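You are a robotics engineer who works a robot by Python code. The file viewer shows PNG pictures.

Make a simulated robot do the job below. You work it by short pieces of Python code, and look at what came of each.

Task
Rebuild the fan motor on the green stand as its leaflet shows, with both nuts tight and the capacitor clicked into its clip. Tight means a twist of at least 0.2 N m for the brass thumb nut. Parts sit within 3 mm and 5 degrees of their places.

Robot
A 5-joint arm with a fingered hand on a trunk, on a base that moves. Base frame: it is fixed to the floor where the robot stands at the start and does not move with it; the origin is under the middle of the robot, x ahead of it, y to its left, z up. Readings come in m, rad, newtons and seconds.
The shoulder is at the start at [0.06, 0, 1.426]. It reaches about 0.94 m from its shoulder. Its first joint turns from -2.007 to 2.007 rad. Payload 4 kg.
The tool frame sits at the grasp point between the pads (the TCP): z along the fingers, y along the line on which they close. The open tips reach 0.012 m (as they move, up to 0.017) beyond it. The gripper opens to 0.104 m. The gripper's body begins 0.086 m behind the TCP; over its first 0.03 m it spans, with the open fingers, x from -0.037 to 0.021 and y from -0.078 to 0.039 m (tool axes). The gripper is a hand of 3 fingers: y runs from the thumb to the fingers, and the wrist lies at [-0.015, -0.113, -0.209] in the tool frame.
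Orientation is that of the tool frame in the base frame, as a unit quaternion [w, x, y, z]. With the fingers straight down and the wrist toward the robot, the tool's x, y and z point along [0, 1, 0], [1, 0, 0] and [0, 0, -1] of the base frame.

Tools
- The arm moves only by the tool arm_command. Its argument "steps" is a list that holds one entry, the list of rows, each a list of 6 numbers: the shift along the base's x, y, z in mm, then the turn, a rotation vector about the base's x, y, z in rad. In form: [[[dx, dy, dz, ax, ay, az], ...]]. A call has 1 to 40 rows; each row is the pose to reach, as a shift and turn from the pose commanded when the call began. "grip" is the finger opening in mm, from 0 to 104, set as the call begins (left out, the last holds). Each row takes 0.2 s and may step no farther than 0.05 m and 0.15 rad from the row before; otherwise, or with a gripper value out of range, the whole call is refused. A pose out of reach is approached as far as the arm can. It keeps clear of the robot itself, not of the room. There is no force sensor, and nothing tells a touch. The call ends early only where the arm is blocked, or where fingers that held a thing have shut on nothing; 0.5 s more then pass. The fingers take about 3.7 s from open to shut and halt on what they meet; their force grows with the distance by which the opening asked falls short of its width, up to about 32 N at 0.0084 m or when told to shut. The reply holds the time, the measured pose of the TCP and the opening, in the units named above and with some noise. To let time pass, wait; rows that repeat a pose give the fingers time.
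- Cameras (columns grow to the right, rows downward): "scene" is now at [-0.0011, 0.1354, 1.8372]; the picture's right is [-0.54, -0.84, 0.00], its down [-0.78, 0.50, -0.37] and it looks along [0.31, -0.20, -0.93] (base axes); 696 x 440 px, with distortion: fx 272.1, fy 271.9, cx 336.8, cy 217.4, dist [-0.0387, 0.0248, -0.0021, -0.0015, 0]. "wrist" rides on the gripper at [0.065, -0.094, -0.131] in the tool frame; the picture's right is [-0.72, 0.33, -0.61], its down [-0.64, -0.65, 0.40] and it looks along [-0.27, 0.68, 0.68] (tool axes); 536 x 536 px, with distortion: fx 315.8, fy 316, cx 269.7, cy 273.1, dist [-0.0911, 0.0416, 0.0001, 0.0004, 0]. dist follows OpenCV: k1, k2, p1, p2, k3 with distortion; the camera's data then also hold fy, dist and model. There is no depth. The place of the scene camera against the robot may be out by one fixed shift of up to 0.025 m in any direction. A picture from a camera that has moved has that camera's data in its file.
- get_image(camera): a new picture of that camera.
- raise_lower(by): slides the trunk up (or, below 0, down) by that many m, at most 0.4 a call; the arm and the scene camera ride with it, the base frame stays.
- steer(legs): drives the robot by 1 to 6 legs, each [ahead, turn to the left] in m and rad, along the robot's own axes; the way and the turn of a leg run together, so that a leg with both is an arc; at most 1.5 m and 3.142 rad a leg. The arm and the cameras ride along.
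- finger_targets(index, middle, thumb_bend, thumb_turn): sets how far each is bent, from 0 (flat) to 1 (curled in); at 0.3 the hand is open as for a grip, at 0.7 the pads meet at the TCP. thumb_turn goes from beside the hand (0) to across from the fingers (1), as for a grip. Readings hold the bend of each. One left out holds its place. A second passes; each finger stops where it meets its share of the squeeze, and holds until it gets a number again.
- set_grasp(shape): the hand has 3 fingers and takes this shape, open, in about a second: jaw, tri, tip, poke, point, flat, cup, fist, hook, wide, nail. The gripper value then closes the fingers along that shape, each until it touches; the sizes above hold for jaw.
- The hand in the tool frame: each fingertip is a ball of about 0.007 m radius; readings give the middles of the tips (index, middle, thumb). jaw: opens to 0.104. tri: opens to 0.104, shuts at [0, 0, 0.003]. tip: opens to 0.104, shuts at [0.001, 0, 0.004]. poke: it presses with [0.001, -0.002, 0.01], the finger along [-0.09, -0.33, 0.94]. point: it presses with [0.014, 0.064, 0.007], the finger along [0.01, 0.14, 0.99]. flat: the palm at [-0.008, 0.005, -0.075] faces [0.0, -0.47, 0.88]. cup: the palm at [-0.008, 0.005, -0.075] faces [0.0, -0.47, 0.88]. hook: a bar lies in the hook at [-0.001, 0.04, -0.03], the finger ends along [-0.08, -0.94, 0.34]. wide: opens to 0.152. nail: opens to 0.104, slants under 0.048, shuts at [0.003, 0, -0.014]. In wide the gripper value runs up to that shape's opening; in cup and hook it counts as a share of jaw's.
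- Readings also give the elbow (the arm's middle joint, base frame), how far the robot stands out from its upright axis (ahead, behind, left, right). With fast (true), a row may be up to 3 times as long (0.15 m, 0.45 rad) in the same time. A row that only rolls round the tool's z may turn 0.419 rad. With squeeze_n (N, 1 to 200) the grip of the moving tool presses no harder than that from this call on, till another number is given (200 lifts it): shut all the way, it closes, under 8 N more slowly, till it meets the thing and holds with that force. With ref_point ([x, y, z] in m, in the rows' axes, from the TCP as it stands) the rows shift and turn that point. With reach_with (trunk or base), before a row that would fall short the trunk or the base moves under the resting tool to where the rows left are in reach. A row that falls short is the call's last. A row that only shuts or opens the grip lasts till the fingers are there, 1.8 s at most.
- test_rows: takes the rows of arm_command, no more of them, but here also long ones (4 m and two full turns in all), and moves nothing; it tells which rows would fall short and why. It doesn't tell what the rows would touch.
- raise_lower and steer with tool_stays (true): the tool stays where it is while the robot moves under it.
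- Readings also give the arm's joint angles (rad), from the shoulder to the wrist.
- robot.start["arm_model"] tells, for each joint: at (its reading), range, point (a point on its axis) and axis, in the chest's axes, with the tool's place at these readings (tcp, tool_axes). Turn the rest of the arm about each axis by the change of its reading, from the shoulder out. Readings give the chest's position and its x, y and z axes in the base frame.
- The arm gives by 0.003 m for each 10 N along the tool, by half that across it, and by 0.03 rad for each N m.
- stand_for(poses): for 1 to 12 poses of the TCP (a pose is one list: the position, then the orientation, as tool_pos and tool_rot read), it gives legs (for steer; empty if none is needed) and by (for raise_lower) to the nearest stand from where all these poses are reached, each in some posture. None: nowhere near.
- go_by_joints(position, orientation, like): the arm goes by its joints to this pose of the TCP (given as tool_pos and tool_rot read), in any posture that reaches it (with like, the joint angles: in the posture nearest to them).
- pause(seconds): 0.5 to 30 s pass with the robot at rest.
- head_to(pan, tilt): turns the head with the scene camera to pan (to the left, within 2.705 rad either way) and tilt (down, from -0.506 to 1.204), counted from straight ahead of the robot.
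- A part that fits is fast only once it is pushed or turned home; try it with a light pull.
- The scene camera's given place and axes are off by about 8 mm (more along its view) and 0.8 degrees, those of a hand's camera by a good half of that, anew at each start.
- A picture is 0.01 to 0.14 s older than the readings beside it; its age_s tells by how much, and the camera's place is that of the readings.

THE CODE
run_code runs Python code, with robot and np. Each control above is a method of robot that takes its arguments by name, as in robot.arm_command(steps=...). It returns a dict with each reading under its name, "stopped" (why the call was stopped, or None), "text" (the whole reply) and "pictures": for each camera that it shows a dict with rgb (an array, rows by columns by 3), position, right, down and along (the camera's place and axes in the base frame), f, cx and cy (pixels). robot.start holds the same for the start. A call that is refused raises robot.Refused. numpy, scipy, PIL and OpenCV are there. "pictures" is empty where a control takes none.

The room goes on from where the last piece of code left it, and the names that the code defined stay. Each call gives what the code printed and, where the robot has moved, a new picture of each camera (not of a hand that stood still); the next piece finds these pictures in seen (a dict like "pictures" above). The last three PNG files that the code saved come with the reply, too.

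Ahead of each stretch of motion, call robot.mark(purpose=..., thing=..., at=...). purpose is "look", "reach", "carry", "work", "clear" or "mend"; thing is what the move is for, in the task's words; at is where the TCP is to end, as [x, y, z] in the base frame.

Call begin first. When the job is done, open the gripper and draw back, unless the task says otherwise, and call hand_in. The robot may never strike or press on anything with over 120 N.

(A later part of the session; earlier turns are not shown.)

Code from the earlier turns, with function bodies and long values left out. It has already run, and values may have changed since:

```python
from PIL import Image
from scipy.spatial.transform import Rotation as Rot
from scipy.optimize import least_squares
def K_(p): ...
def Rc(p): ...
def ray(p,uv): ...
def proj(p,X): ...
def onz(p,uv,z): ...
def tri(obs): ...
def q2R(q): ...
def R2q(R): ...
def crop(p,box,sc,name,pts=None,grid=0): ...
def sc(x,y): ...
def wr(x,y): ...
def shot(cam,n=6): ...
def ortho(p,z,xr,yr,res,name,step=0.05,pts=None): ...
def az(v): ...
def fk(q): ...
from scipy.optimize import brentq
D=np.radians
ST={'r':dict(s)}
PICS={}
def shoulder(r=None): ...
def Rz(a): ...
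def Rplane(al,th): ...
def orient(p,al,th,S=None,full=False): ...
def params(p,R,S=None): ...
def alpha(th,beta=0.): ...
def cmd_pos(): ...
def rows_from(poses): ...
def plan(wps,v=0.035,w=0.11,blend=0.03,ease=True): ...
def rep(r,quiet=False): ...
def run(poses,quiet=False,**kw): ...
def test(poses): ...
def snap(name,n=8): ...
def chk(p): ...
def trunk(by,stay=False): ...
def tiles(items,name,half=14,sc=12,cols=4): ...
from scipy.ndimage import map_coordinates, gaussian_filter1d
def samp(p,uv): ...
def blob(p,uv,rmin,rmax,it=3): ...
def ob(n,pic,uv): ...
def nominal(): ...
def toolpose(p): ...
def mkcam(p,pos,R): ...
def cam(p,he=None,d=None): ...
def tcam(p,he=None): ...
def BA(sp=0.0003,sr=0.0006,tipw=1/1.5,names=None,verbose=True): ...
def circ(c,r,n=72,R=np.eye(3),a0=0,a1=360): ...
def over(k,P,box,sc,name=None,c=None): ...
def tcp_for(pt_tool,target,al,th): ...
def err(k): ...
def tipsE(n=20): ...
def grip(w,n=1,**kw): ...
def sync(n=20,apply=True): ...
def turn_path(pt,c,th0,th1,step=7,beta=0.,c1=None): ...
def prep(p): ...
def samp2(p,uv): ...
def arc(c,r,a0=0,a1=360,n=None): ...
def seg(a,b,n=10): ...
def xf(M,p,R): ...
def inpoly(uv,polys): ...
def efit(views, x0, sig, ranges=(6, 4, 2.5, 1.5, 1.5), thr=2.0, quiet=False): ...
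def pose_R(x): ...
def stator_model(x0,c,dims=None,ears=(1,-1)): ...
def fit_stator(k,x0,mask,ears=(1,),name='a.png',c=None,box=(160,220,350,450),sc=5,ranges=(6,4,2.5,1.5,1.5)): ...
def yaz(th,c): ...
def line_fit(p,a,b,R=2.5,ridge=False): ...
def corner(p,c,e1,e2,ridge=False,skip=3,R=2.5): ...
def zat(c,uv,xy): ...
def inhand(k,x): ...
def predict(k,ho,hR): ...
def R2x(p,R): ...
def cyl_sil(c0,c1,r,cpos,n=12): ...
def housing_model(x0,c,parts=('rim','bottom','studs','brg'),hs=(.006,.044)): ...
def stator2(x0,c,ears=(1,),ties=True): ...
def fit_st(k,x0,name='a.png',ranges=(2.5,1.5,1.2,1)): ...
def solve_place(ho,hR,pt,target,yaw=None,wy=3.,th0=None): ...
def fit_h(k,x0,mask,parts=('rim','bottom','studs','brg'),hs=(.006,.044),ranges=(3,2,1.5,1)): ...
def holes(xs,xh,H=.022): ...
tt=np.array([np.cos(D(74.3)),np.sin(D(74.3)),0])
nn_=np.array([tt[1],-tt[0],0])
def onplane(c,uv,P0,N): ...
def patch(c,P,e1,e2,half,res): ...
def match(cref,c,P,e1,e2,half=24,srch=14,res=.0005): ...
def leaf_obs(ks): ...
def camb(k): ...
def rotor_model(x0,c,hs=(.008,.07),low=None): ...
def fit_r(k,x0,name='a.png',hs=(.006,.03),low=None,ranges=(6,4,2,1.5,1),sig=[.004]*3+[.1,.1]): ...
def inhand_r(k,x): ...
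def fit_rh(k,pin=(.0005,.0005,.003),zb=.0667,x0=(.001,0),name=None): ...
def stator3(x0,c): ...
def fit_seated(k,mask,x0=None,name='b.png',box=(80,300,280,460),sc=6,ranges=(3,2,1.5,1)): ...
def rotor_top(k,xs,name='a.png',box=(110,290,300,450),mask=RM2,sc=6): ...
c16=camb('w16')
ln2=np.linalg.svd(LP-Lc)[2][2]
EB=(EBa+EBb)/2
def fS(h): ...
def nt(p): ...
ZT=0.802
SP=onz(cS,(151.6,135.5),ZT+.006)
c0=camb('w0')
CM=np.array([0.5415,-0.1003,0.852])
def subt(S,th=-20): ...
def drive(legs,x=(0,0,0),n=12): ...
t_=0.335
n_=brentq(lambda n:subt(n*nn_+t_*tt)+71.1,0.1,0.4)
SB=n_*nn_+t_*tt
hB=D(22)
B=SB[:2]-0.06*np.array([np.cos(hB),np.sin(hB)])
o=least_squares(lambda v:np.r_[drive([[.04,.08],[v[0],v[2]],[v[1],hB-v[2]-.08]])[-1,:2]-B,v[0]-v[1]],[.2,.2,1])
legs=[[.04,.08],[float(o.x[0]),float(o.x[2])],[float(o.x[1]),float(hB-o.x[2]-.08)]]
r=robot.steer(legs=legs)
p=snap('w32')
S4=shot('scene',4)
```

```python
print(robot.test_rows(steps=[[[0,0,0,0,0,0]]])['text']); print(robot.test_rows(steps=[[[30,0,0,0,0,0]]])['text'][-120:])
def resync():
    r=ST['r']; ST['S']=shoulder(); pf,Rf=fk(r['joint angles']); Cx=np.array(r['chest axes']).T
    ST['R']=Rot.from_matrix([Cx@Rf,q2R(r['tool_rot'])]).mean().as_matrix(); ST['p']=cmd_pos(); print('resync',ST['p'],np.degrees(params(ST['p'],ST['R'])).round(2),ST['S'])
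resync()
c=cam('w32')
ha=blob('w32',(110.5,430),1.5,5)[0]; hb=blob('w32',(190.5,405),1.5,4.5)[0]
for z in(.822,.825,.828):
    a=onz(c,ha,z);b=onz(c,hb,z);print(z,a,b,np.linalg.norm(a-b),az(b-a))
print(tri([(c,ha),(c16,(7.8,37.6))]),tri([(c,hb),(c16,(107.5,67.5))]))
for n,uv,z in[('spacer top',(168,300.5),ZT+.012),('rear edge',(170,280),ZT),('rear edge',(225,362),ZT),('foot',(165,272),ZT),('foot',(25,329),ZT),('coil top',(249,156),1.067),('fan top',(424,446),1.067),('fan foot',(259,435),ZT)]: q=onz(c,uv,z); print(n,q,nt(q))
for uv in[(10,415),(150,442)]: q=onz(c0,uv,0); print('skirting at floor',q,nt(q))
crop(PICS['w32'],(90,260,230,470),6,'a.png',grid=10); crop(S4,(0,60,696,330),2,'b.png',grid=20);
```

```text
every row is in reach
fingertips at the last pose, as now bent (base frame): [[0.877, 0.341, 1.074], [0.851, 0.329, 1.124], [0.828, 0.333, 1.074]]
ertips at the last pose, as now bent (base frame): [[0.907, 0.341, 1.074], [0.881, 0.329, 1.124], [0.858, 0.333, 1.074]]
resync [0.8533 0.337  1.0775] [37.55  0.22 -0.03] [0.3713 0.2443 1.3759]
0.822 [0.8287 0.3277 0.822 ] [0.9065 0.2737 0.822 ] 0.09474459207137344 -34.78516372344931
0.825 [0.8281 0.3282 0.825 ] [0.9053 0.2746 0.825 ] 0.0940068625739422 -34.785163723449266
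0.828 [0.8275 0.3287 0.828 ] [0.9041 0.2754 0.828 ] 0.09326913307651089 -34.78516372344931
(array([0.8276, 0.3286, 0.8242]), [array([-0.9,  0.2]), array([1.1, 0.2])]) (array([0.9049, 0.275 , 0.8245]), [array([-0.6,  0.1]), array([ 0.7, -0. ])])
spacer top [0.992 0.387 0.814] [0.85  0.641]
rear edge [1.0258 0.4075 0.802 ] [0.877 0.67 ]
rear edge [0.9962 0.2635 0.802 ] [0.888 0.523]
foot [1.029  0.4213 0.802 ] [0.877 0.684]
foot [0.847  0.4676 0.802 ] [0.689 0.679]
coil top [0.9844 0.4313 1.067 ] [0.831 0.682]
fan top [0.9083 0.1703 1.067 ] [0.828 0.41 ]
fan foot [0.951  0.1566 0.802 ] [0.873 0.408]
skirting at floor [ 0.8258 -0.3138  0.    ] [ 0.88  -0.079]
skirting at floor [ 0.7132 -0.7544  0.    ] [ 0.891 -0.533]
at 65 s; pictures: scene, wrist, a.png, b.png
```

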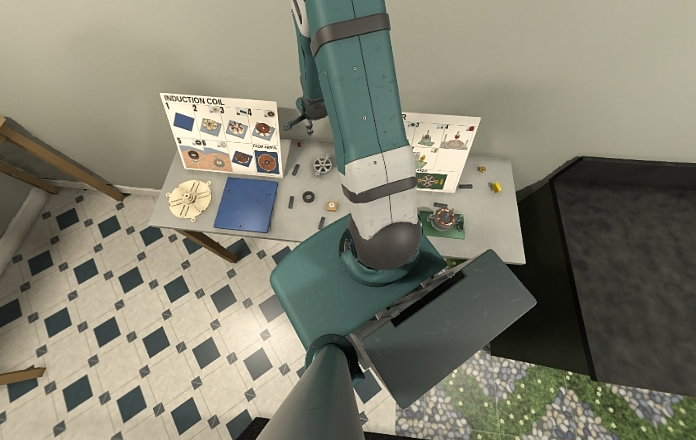

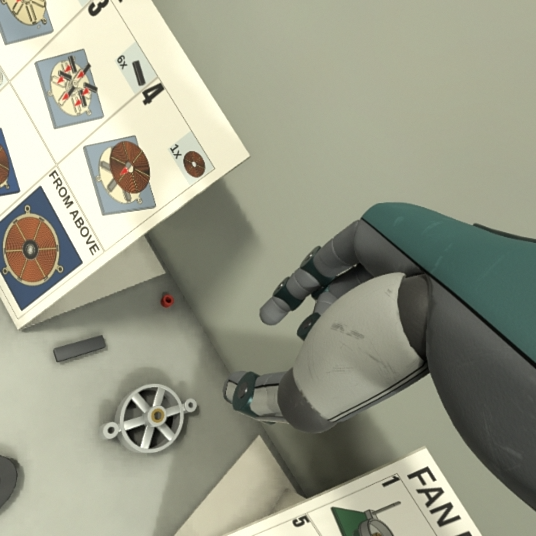

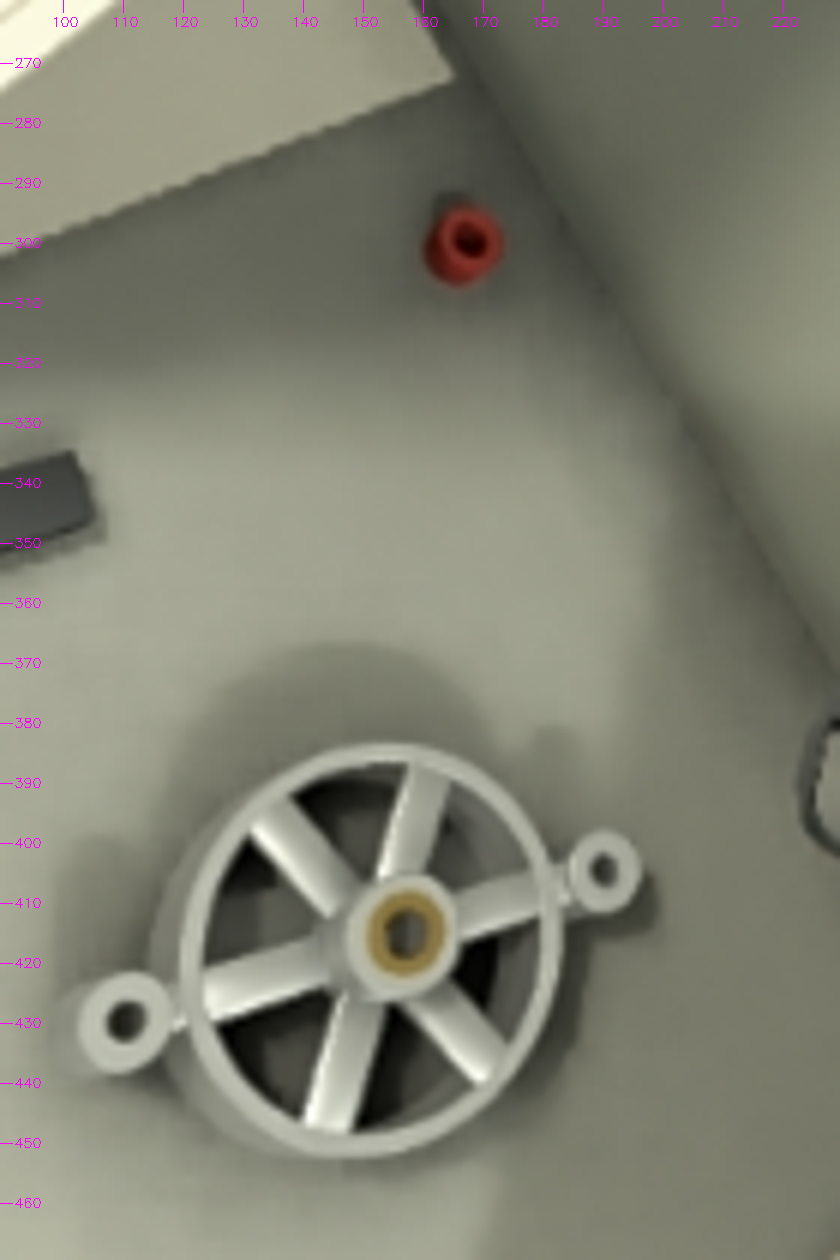

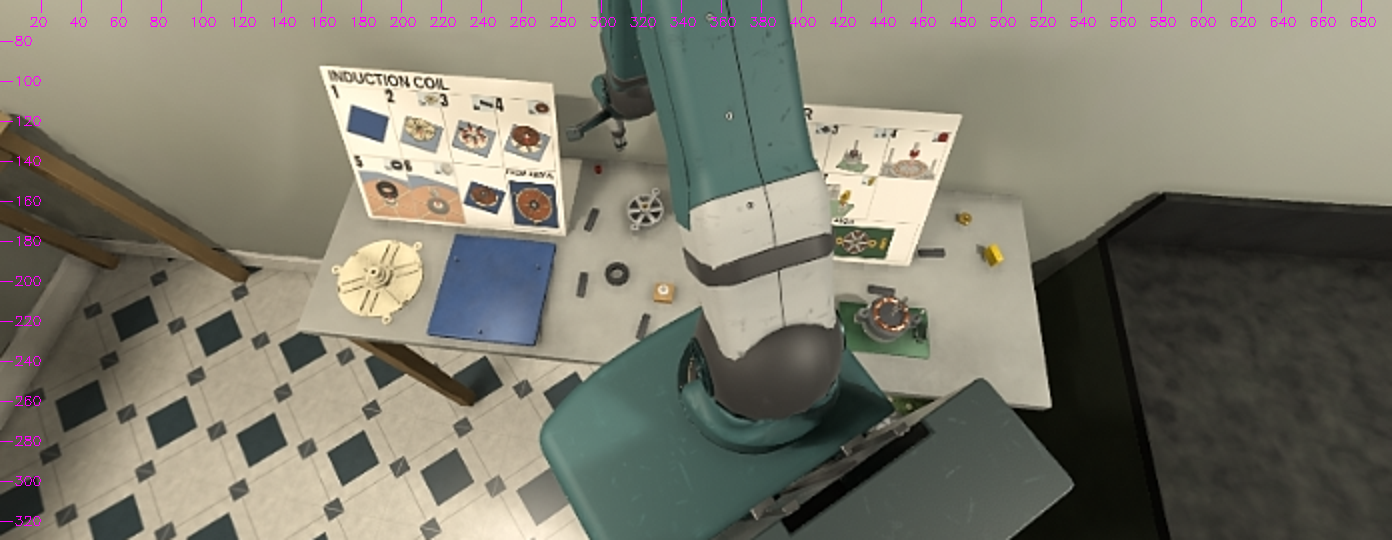

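```python
tc=tcam('w23')
for n,uv,x_ in[('idx DIP',(277,292),.009),('idx PIP',(304,261),.012),('mid DIP',(305,326),-.001),('thumb IP',(246,378),.011)]: print(n,onplane(tc,uv,np.array([x_,0,0]),np.array([1.,0,0])))
HANDS=np.array([[0,.02,.003,.007],[0,-.02,.003,.008],[0,.026,-.013,.009],[.002,.033,-.035,.01],[.012,.031,-.075,.011],[-.018,.031,-.075,.011],[-.027,.029,-.09,.01],[.011,.029,-.11,.01],[-.008,-.01,-.115,.035],[.004,-.03,-.06,.02],[.0,-.045,-.10,.025],[-.015,-.071,-.153,.045],[.065,-.094,-.131,.025],[-.015,-.113,-.209,.06]])
def clear(p,R):
    Q=p+HANDS[:,:3]@R.T; n=Q@nn_; t=Q@tt; z=Q[:,2]; out={'wall':(0.884-n-HANDS[:,3]).min(),'table':(z-ZT-HANDS[:,3]).min()}
    for nm,t0,t1 in(('coil',.678,1.12),('fan',-.02,.41)):
        a=np.array([.686,.802]);b=np.array([.83,1.067]); q=np.stack([n,z],1); u=np.clip((q-a)@(b-a)/((b-a)@(b-a)),0,1); d2=np.linalg.norm(q-a-u[:,None]*(b-a),axis=1)
        out[nm]=(np.hypot(d2,np.maximum(0,np.maximum(t0-t,t-t1)))-HANDS[:,3]).min()
    return out
def clear_path(P):
    C=[clear(*q) for q in P]; print({k:round(min(c[k] for c in C),3) for k in C[0]})
def NT(n,t,z): return n*nn_+t*tt+[0,0,z]
SP=np.array([0.992,0.387,0.814]); th=D(-45); al=alpha(th)
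P=plan([(NT(.81,.585,.93),al,th),(NT(.842,.628,.865),)],v=0.028,blend=0.04); clear_path(P); test(P)
q=SP+[0,0,0]; clear_path([(q,orient(q,al,th))])
```

```text
idx DIP [ 0.009   0.0245 -0.0112]
idx PIP [ 0.012   0.0342 -0.0322]
mid DIP [-0.001  -0.0008 -0.0326]
thumb IP [ 0.011  -0.0339 -0.0222]
{'wall': np.float64(0.025), 'table': np.float64(0.052), 'coil': np.float64(0.003), 'fan': np.float64(0.128)}
every row is in reach
fingertips at the last pose, as now bent (base frame): [[0.998, 0.393, 0.861], [0.965, 0.386, 0.909], [0.965, 0.357, 0.862]] 14
{'wall': np.float64(0.017), 'table': np.float64(0.001), 'coil': np.float64(0.015), 'fan': np.float64(0.124)}
at 65 s; pictures: scene, wrist
```

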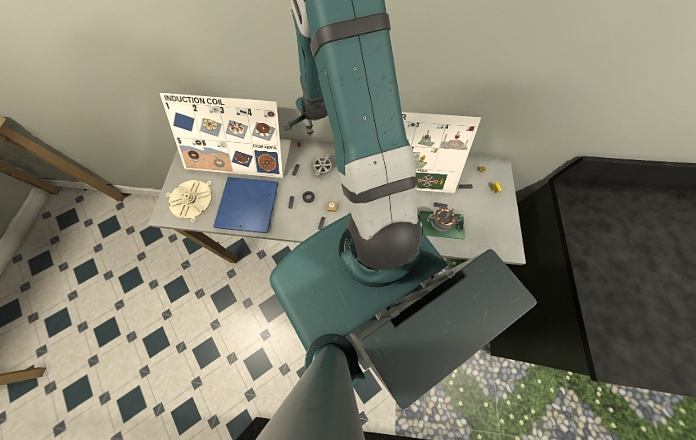

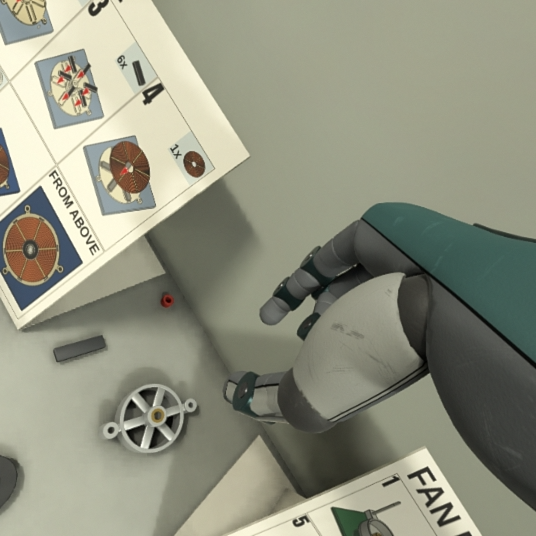

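```python
for t_ in(-38,-42,-45):
    q=SP; clear_path([(q,orient(q,alpha(D(t_)),D(t_)))])
th=D(-42); al=alpha(th)
P=plan([(NT(.81,.565,.925),al,th),(NT(.838,.61,.848),)],v=0.028,blend=0.04); clear_path(P)
if min(min(clear(*q).values()) for q in P)>0.015:
    r=run(P,grip=30,squeeze_n=6); p=snap('w33'); err('w33'); print(r['fingertips']); S5=shot('scene',3)
    crop(p,(0,0,536,536),2,'a.png',grid=50); crop(S5,(240,100,360,230),8,'b.png')
```

```text
{'wall': np.float64(0.015), 'table': np.float64(0.001), 'coil': np.float64(0.022), 'fan': np.float64(0.124)}
{'wall': np.float64(0.016), 'table': np.float64(0.001), 'coil': np.float64(0.018), 'fan': np.float64(0.124)}
{'wall': np.float64(0.017), 'table': np.float64(0.001), 'coil': np.float64(0.015), 'fan': np.float64(0.124)}
{'wall': np.float64(0.028), 'table': np.float64(0.035), 'coil': np.float64(0.02), 'fan': np.float64(0.113)}
t 67.8 stop None pos [0.9703, 0.3609, 0.8456] err mm [-1.5  0.4 -2.4] rot err deg [-0.09  0.12  0.15] w 0.0315 bend [0.58, 0.93, 0.58, 1.0] q [0.19, 1.477, 0.0, 1.4, 0.0, -0.525, -0.735] chest [0.3158, 0.2203, 1.3755]
   joints allow a turn about the tool's z of [0.0, 0.0]
w33 true-cmd mm [-0.47 -0.34 -0.75] deg [ 0.01  0.18 -0.03]
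[[0.0009, 0.0219, 0.0037], [-0.0095, -0.0046, -0.0468], [0.0002, -0.0229, 0.0021]]
at 68 s; pictures: scene, wrist, a.png, b.png
```

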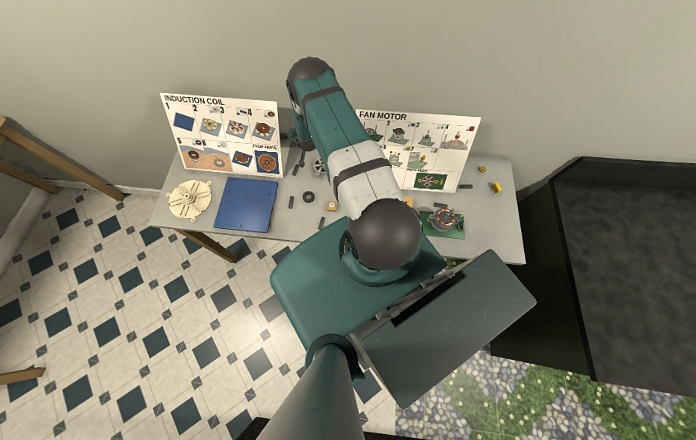

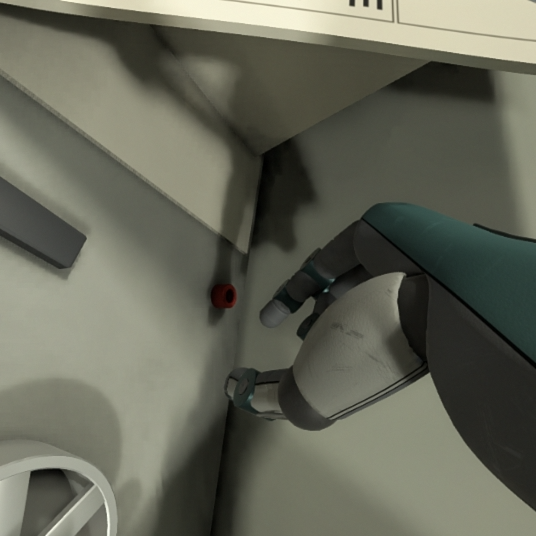

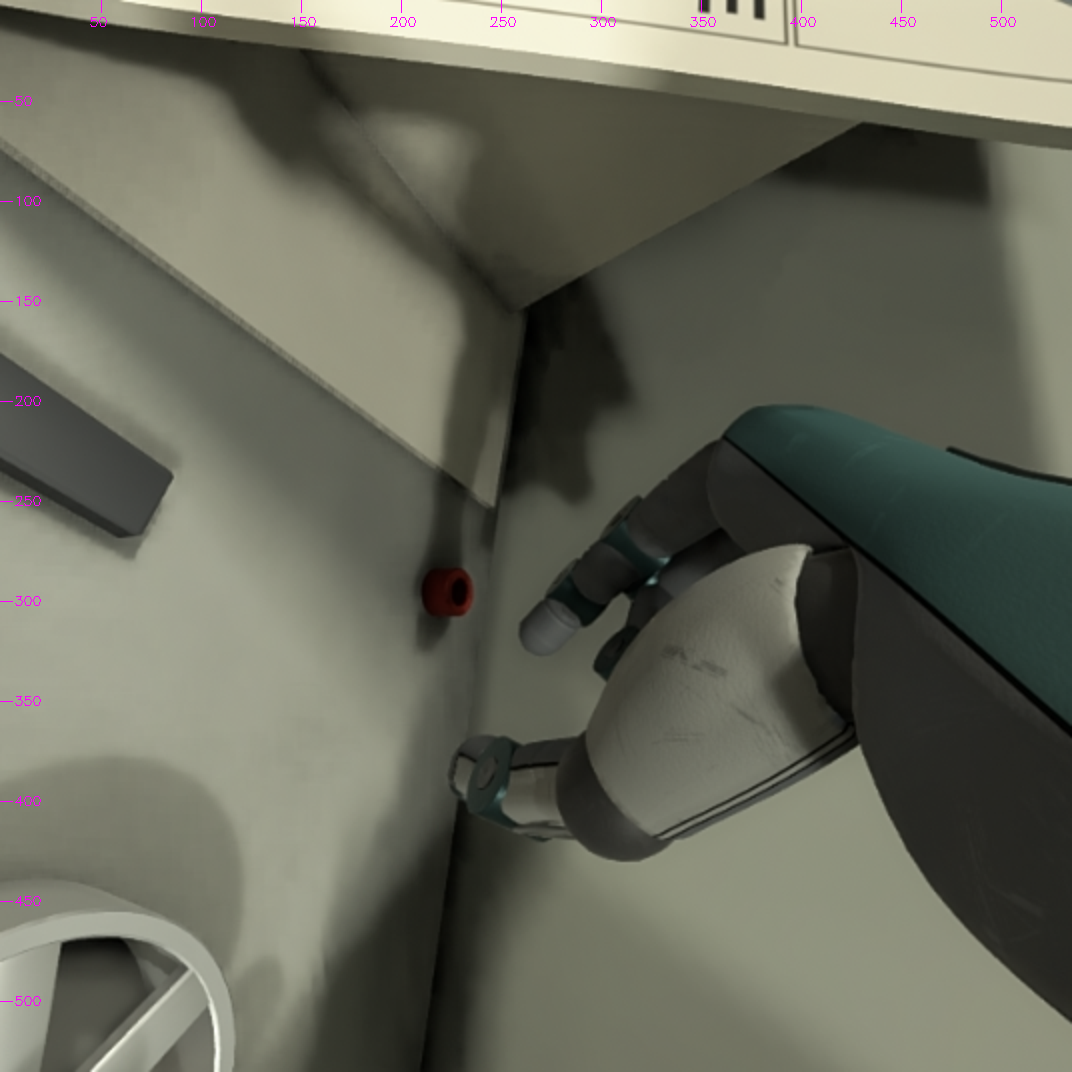

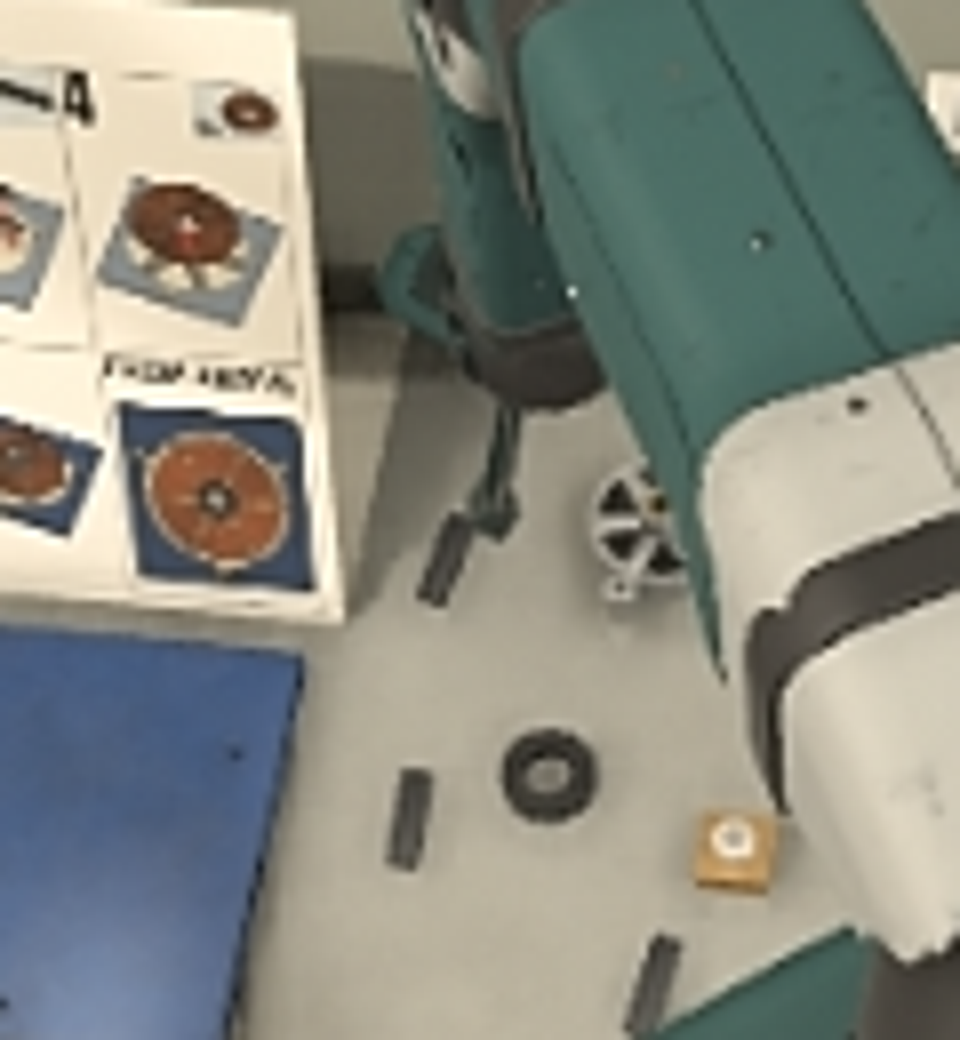

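```python
def ring_model(x0,c,dims=None,hole=True):
    a=az(c['position']-x0[:3])
    def fn(x,c_):
        Ro,Ri,H=x[5:8] if dims is None else dims; R=Rot.from_rotvec([x[3],x[4],0]).as_matrix(); cl=R.T@(c_['position']-x[:3])
        M=[arc([0,0,0],Ro,a+95,a+265,24),arc([0,0,-H],Ro,a-85,a+85,24),cyl_sil([0,0,-H+.001],[0,0,-.001],Ro,cl,8)]
        if hole: M.append(arc([0,0,0],Ri,n=20))
        return xf(np.vstack(M),x[:3],R)
    return fn
t0=tri([(cam('w32'),(167.8,299.5)),(cam('w33'),(229.5,295.7))]); print(t0)
x0=np.r_[t0[0],0,0,.008,.0045,.011]; V=[(cam(k),ring_model(x0,cam(k)),[]) for k in('w32','w33')]
xsp,sd=efit(V,x0,[.002]*3+[.001,.001,.001,.001,.003],ranges=(3,2,1.5,1)); print(xsp,nt(xsp))
Image.fromarray(np.hstack([over(k,[V[i][1](xsp,V[i][0])[:,:3]],b,14) for i,k,b in((0,'w32',(147,280,187,320)),(1,'w33',(203,276,243,316)))])).save('a.png')
c=cam('w33')
for uv in[(100,14),(300,41),(520,72)]: q=onplane(c,uv,NT(.689,0,.802),ln2); print('leaflet edge',nt(q),q[2])
print(tri([(cam('w32'),(165,272.3)),(c,(246,253.5))]))
```

```text
(array([0.9955, 0.3869, 0.8099]), [array([0.7, 0.6]), array([-0.1, -1.9])])
efit n 132 of 168 med px 0.19
[0.9954 0.3859 0.8097 0.     0.0001 0.0079 0.0045 0.0095] [0.854 0.641]
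leaflet edge [0.708 0.663] 0.867694481056731
leaflet edge [0.731 0.662] 0.9074475693538726
leaflet edge [0.757 0.662] 0.95164400259677
(array([1.0293, 0.42  , 0.8014]), [array([0.6, 0.4]), array([-0.2, -1.3])])
at 68 s; pictures: a.png
```

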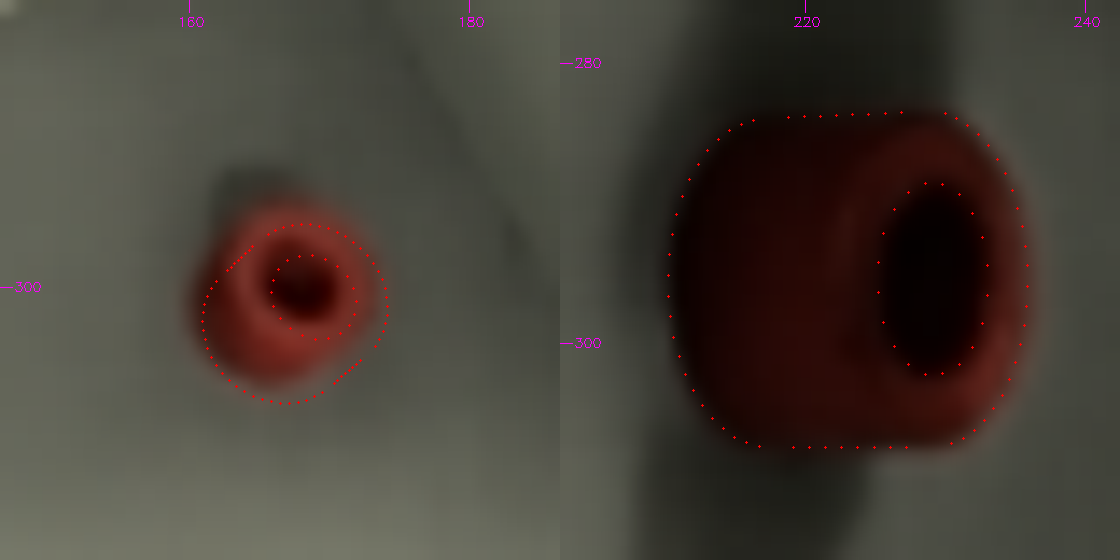

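```python
ZT=0.801; PIN=np.array([.0005,0,.003]); SD_=(.008,.0045,.0098)
sp=onz(cam('w33'),proj(cam('w33'),xsp[:3])[0],0.8105); print(sp)
g=tcp_for(PIN,np.r_[sp[:2],0.823],al,th)
P=plan([(g,al,th)],v=0.012); clear_path(P); r=run(P); p=snap('w34'); err('w34'); print(r['fingertips'])
def fit_ring(k,x0,dims,mask=[],sig=[.003,.003,.003,.001,.001],name='a.png',half=45,sc=10,ranges=(5,3,2,1.5,1),hole=True,extra=[]):
    c=cam(k); fn=ring_model(x0,c,dims,hole); x,sd=efit([(c,fn,mask)],x0[:5],sig,ranges=ranges); a_,R_=toolpose(PICS[k])
    print(k,x[:3],np.degrees(x[3:]).round(1),'sd',(sd[:3]*1000).round(1),'in tool mm',(R_.T@(x[:3]-a_)*1000).round(1)); u,v=proj(c,x[:3])[0]
    if name: over(k,[fn(x,c)[:,:3],a_+np.array(PICS[k]['r']['fingertips'])@R_.T]+extra,(u-half,v-half,u+half,v+half),sc,name)
    return x
TH34=[[(224,385),(228,370),(245,364),(300,360),(300,420),(240,410)]]
x34=fit_ring('w34',np.r_[sp,0,0],SD_,mask=TH34)
uv34=proj(cam('w34'),x34[:3])[0]; print(onz(cam('w34'),uv34,.8105),tri([(cam('w32'),(167.8,299.5)),(cam('w33'),proj(cam('w33'),xsp[:3])[0]),(cam('w34'),uv34)]))
```

```text
[0.9943 0.3858 0.8105]
{'wall': np.float64(0.014), 'table': np.float64(0.014), 'coil': np.float64(0.014), 'fan': np.float64(0.114)}
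t 69.3 stop None pos [0.9942, 0.3874, 0.8254] err mm [ 0.6  0.9 -0.5] rot err deg [ 0.07  0.23 -0.14] w 0.0315 bend [0.58, 0.93, 0.58, 1.0] q [0.157, 1.576, 0.0, 1.208, 0.0, -0.431, -0.728] chest [0.3157, 0.2203, 1.3755]
   joints allow a turn about the tool's z of [0.0, 0.0]
w34 true-cmd mm [0.89 0.42 0.23] deg [ 0.14  0.42 -0.16]
[[0.0009, 0.0219, 0.0037], [-0.0095, -0.0046, -0.0468], [0.0002, -0.0229, 0.0021]]
efit n 84 of 84 med px 0.11
w34 [0.9979 0.3843 0.8083] [0. 0.] sd [0.6 0.1 0.4] in tool mm [ 4.6  0.5 17.7]
[0.9946 0.3847 0.8105] (array([0.9944, 0.3862, 0.8108]), [array([0.8, 1.2]), array([ 0.4, -0.7]), array([ 0.2, -2.8])])
at 69 s; pictures: scene, wrist, a.png
```

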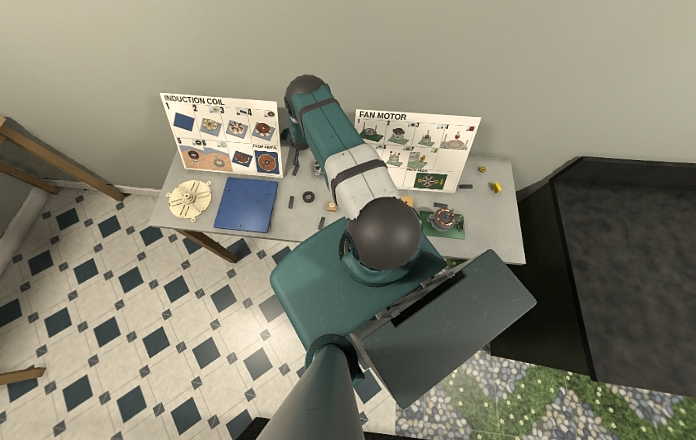

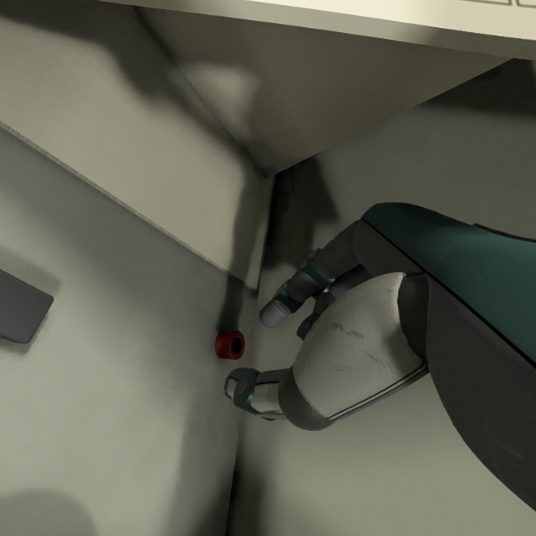

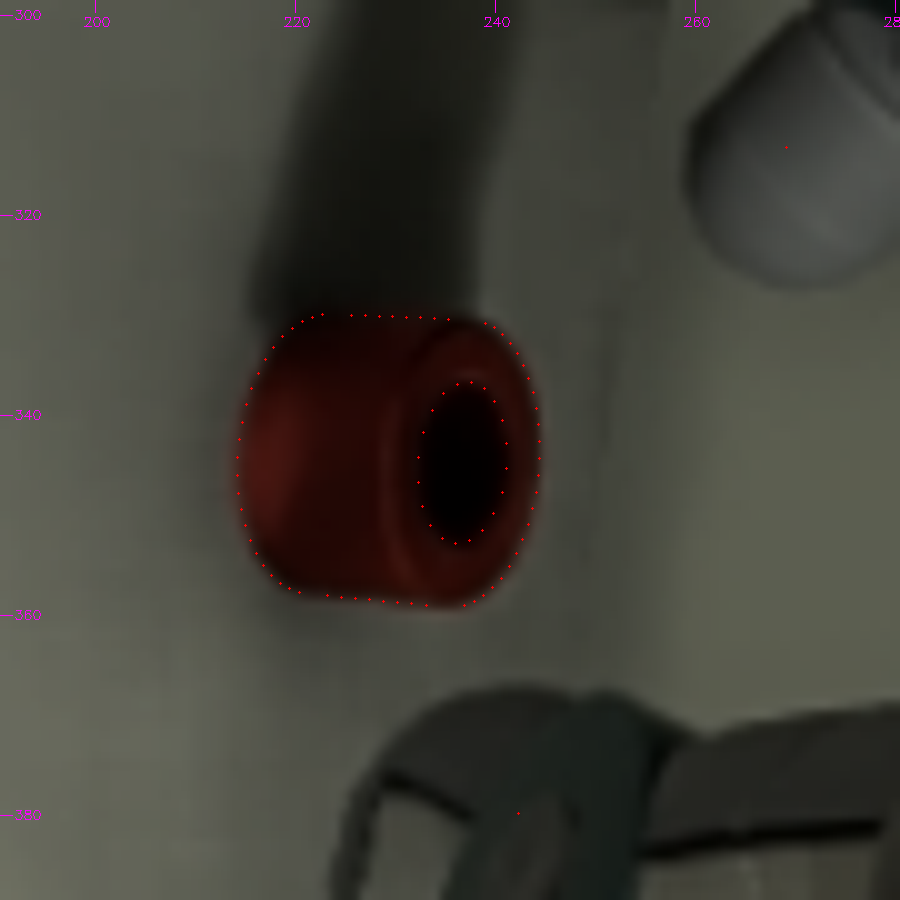

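```python
a_,R_=toolpose(PICS['w34']); d=np.array([0.9954,0.3847,0.8078])-(a_+R_@PIN); print(d)
r=run(plan([(ST['p']+d,)],v=0.006)); p=snap('w35'); err('w35')
x35=fit_ring('w35',np.r_[0.9954,0.3847,0.810,0,0],(.0079,.0045,.0095),mask=TH34,name='b.png')
r=grip(0,squeeze_n=6); print(r['fingertips']); p=snap('w36'); err('w36')
crop(p,(200,290,310,400),9,'a.png',grid=10);
```

```text
[ 0.0002 -0.0016 -0.0154]
t 70.4 stop None pos [0.9941, 0.3845, 0.8123] err mm [ 0.3 -0.5  1.8] rot err deg [ 0.   -0.01 -0.12] w 0.0315 bend [0.58, 0.93, 0.58, 1.0] q [0.161, 1.62, 0.0, 1.161, 0.0, -0.429, -0.733] chest [0.3149, 0.2208, 1.3765]
   joints allow a turn about the tool's z of [0.0, 0.0]
w35 true-cmd mm [0.78 0.23 2.58] deg [-0.11  0.2  -0.12]
efit n 83 of 84 med px 0.19
w35 [0.994  0.3856 0.8115] [0. 0.] sd [0.6 0.1 0.4] in tool mm [ 1.4 -0.1  1. ]
t 72.3 stop None pos [0.9952, 0.385, 0.8125] err mm [1.4 0.  2. ] rot err deg [ 0.05 -0.18 -0.12] w 0.0137 bend [0.66, 0.96, 0.64, 1.0] q [0.161, 1.62, 0.0, 1.161, 0.0, -0.435, -0.731] chest [0.3153, 0.2208, 1.3764]
   joints allow a turn about the tool's z of [0.0, 0.0]
[[0.0007, 0.0125, 0.0041], [-0.0078, -0.0029, -0.0522], [-0.0003, -0.0138, 0.0014]]
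w36 true-cmd mm [1.24 0.28 2.12] deg [ 0.11  0.01 -0.19]
at 72 s; pictures: scene, wrist, b.png, a.png
```

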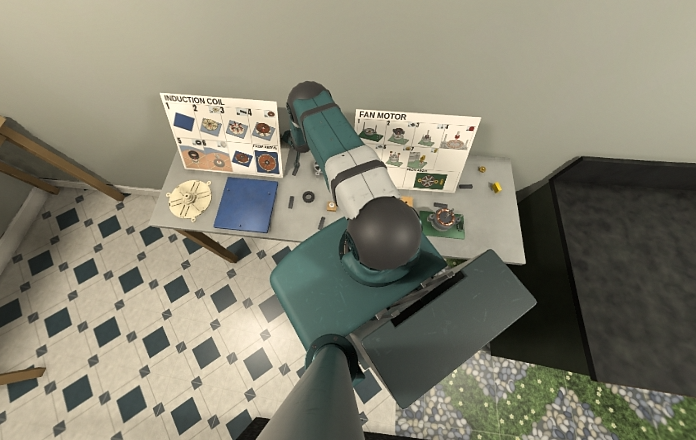

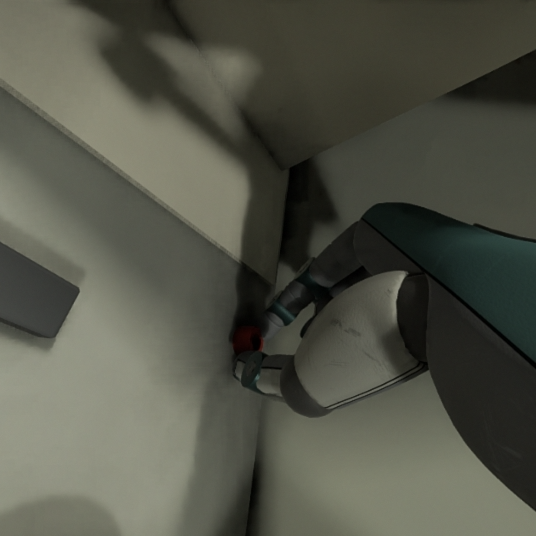

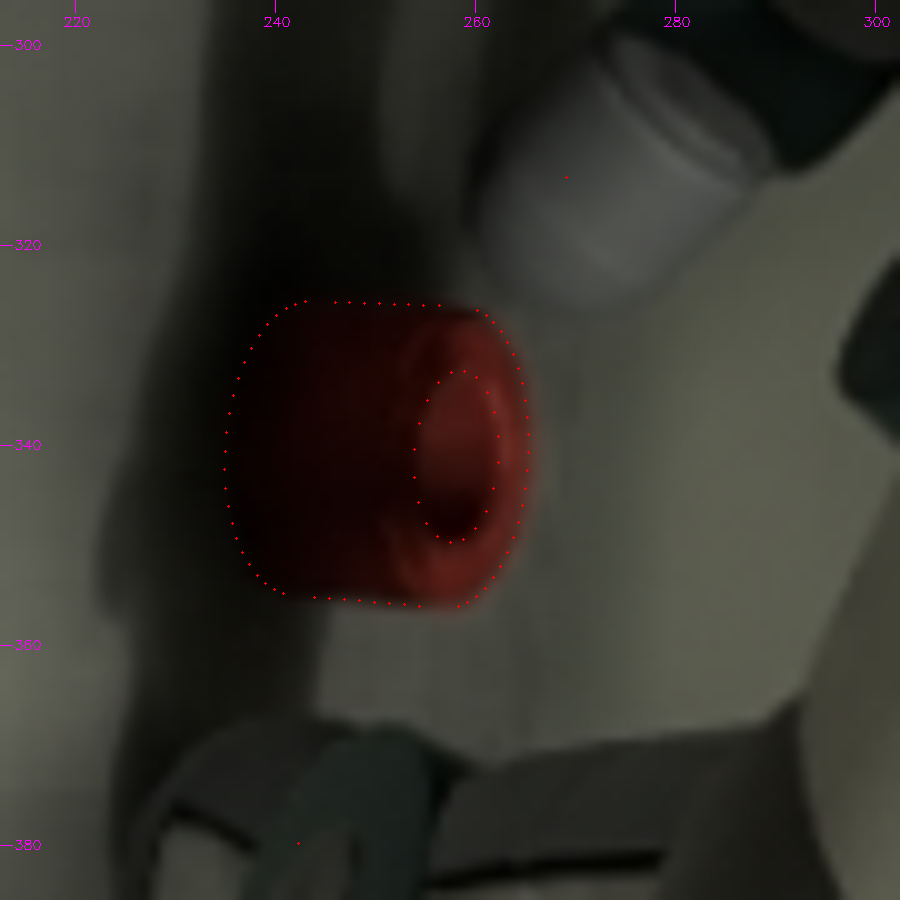

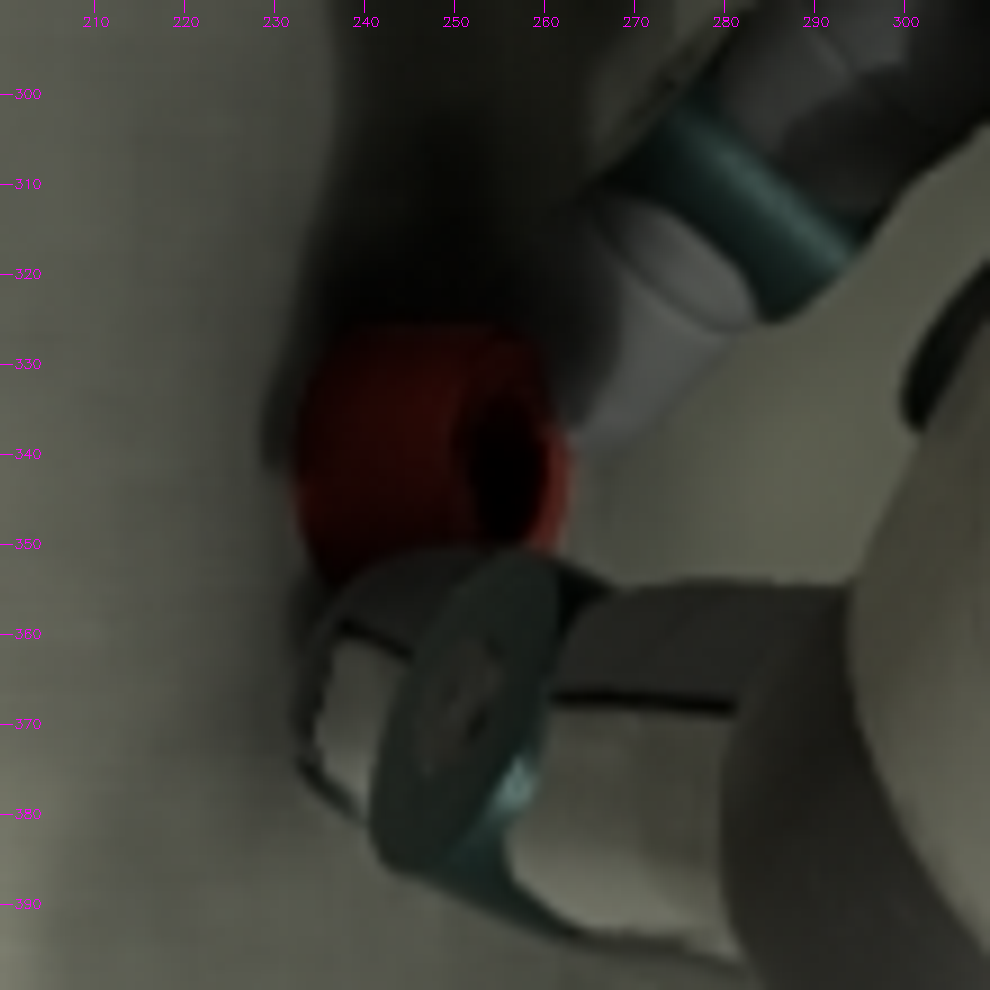

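```python
robot.mark(purpose='carry',thing='red spacer',at=[0.5415,-0.1003,0.887])
r=run(plan([(ST['p']+[0,0,.012],)],v=0.005)); p=snap('w37',16); err('w37'); print(r['fingertips'])
def bright(p,g=0.55): return 255*(np.clip(p['rgb'],0,255)/255)**g
Image.fromarray(np.hstack([crop(bright(PICS[k]),(220,305,290,395),10,None,grid=10) for k in('w36','w37')])).save('a.png')
TH37=[[(231,372),(236,354),(246,349),(258,349),(300,350),(300,420),(240,410)],[(256,300),(257,328),(261,338),(290,340),(290,300)]]
x37=fit_ring('w37',x35+[0,0,.010,0,0],(.0079,.0045,.0095),mask=TH37,sig=[.002,.002,.002,.15,.15],name='b.png')
```

```text
t 73.6 stop None pos [0.9925, 0.384, 0.8223] err mm [-1.3 -1.  -0.2] rot err deg [ 0.02  0.11 -0.03] w 0.0117 bend [0.66, 0.98, 0.65, 1.0] q [0.159, 1.585, 0.0, 1.206, 0.0, -0.44, -0.731] chest [0.3133, 0.2202, 1.3749]
   joints allow a turn about the tool's z of [0.0, 0.0]
w37 true-cmd mm [-1.14  1.51  0.25] deg [ 0.08  0.24 -0.01]
[[0.0003, 0.0112, 0.0042], [-0.008, -0.0021, -0.0554], [0.0001, -0.0146, 0.0028]]
efit n 33 of 84 med px 0.25
w37 [0.9628 0.3875 0.8387] [ 2.9 23.5] sd [2.  0.2 1.2] in tool mm [ 12.1 -20.  -24.6]
at 74 s; pictures: scene, wrist, a.png, b.png
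```

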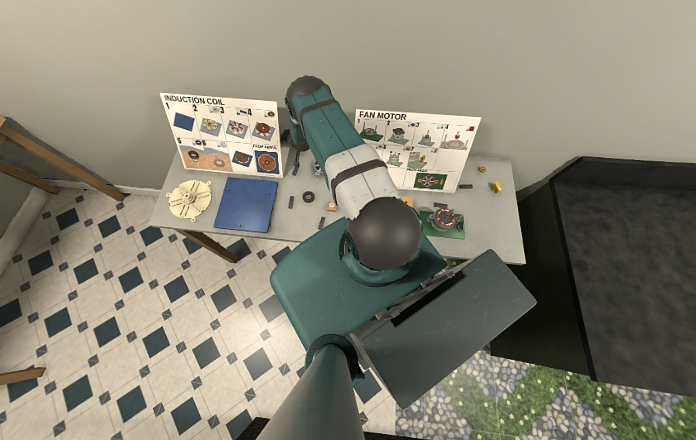

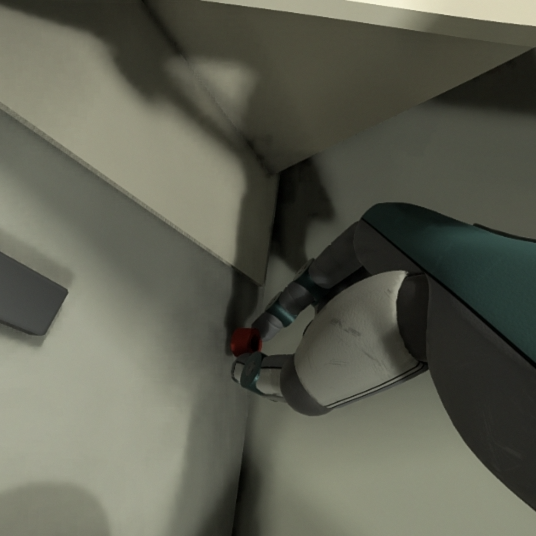

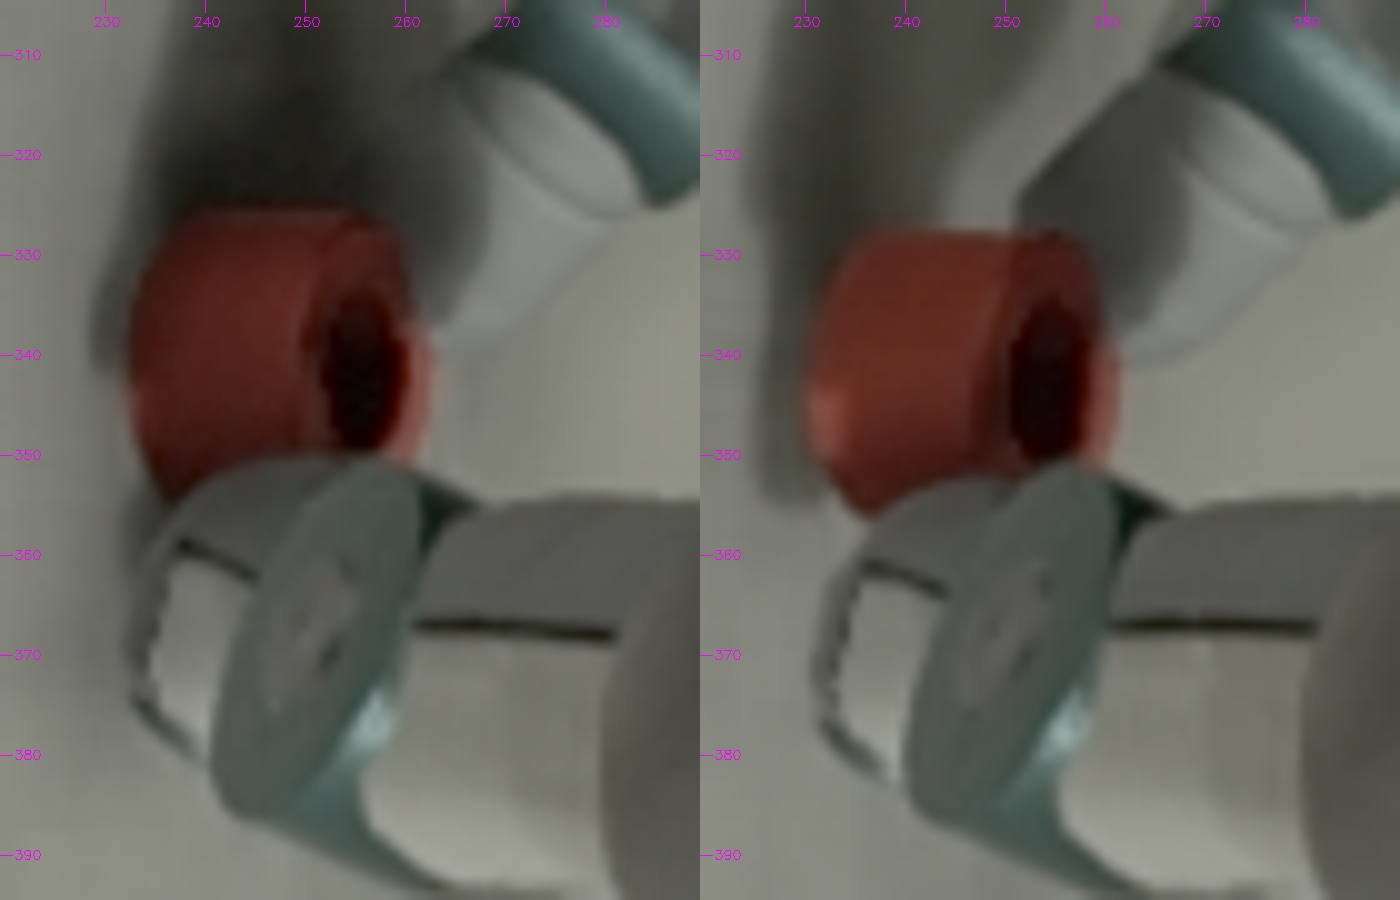

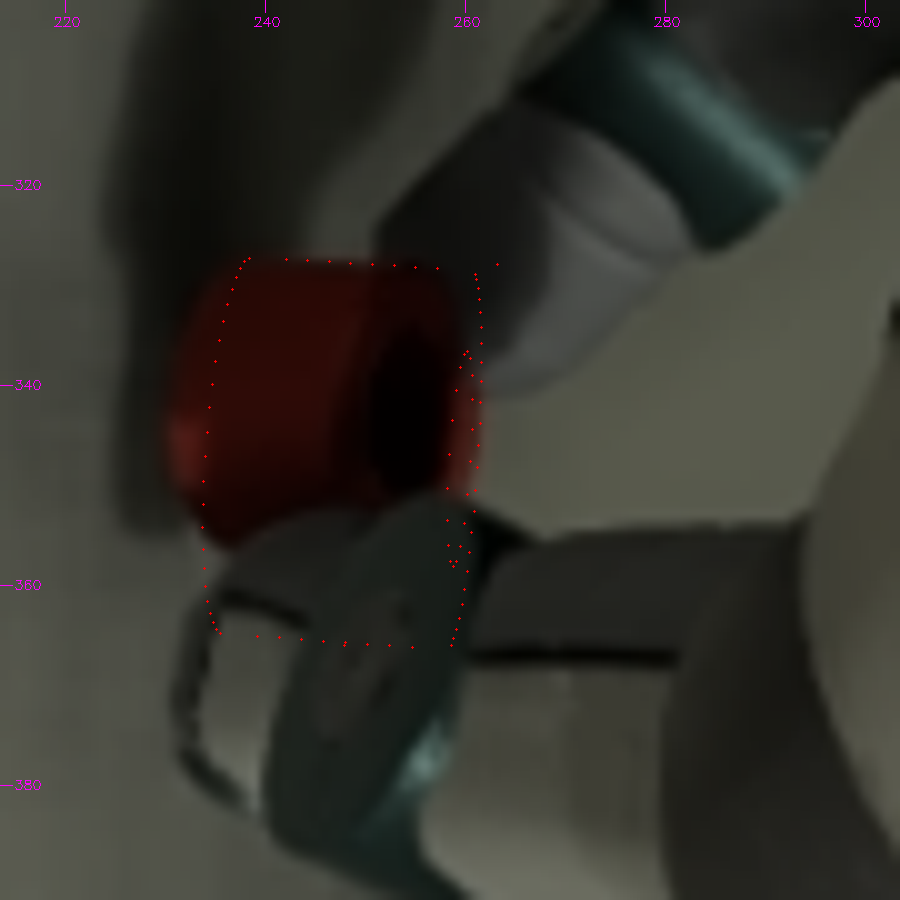

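```python
def efit(views,x0,sig,ranges=(6,4,2.5,1.5,1.5),thr=2.0,quiet=False):
    x=np.array(x0,float); x0=x.copy(); sig=np.array(sig,float)
    for Rg in ranges:
        T=[]
        for c,fn,mk in views:
            M=fn(x,c); uv=proj(c,M[:,:3]); t=proj(c,M[:,:3]+1e-4*M[:,3:])-uv; t/=np.linalg.norm(t,axis=1)[:,None]; nn=np.stack([-t[:,1],t[:,0]],1)
            rr=np.arange(-Rg-1.5,Rg+1.51,.1); pr=np.mean([samp2(c,uv[:,None]+j*t[:,None]+nn[:,None]*rr[None,:,None]) for j in(-.7,0,.7)],0)
            g=np.linalg.norm(gaussian_filter1d(pr,4,axis=1,order=1),axis=2)*10/np.sqrt(3)
            pk=np.zeros_like(g,bool); pk[:,1:-1]=(g[:,1:-1]>g[:,:-2])&(g[:,1:-1]>=g[:,2:]); pk&=(np.abs(rr)<=Rg)
            sc_=g*pk*np.exp(-.5*(rr/Rg)**2); j=sc_.argmax(1); ok=(sc_.max(1)>thr)&~inpoly(uv,mk)
            T.append((uv+nn*rr[j][:,None],nn,ok))
        def e_(x): return np.concatenate([(((proj(c,fn(x,c)[:,:3])-e)*nn).sum(1))[ok] for (c,fn,mk),(e,nn,ok) in zip(views,T)])
        for it in range(3):
            w=1/np.sqrt(1+(e_(x)/max(.7,Rg/2.5))**2)/.5
            o=least_squares(lambda x:np.r_[e_(x)*w,(x-x0)/sig],x,x_scale=sig); x=o.x
    sd=np.sqrt(np.diag(np.linalg.pinv(o.jac.T@o.jac)))
    if not quiet: print('efit n',sum(t[2].sum() for t in T),'of',sum(len(t[2]) for t in T),'med px',round(float(np.median(np.abs(e_(x)))),2))
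    return x,sd
P=plan([(NT(.835,.605,.845),),(NT(.80,.57,.885),)],v=0.02,blend=0.02); clear_path(P)
r=run(P); p=snap('w38',16); print(r['fingertips'])
Image.fromarray(np.hstack([crop(bright(PICS[k]),(220,305,290,395),10,None,grid=10) for k in('w37','w38')])).save('a.png')
```

```text
{'wall': np.float64(0.016), 'table': np.float64(0.013), 'coil': np.float64(0.016), 'fan': np.float64(0.111)}
t 75.5 stop None pos [0.9237, 0.3339, 0.8854] err mm [-0.7  1.6  0.4] rot err deg [ 0.14  0.08 -0.01] w 0.0106 bend [0.65, 0.97, 0.65, 1.0] q [0.218, 1.314, 0.0, 1.705, 0.0, -0.668, -0.73] chest [0.3134, 0.2202, 1.3749]
   joints allow a turn about the tool's z of [0.0, 0.0]
[[0.0005, 0.0117, 0.0045], [-0.0072, -0.0028, -0.0537], [0.0001, -0.0146, 0.0028]]
at 76 s; pictures: scene, wrist, a.png
```

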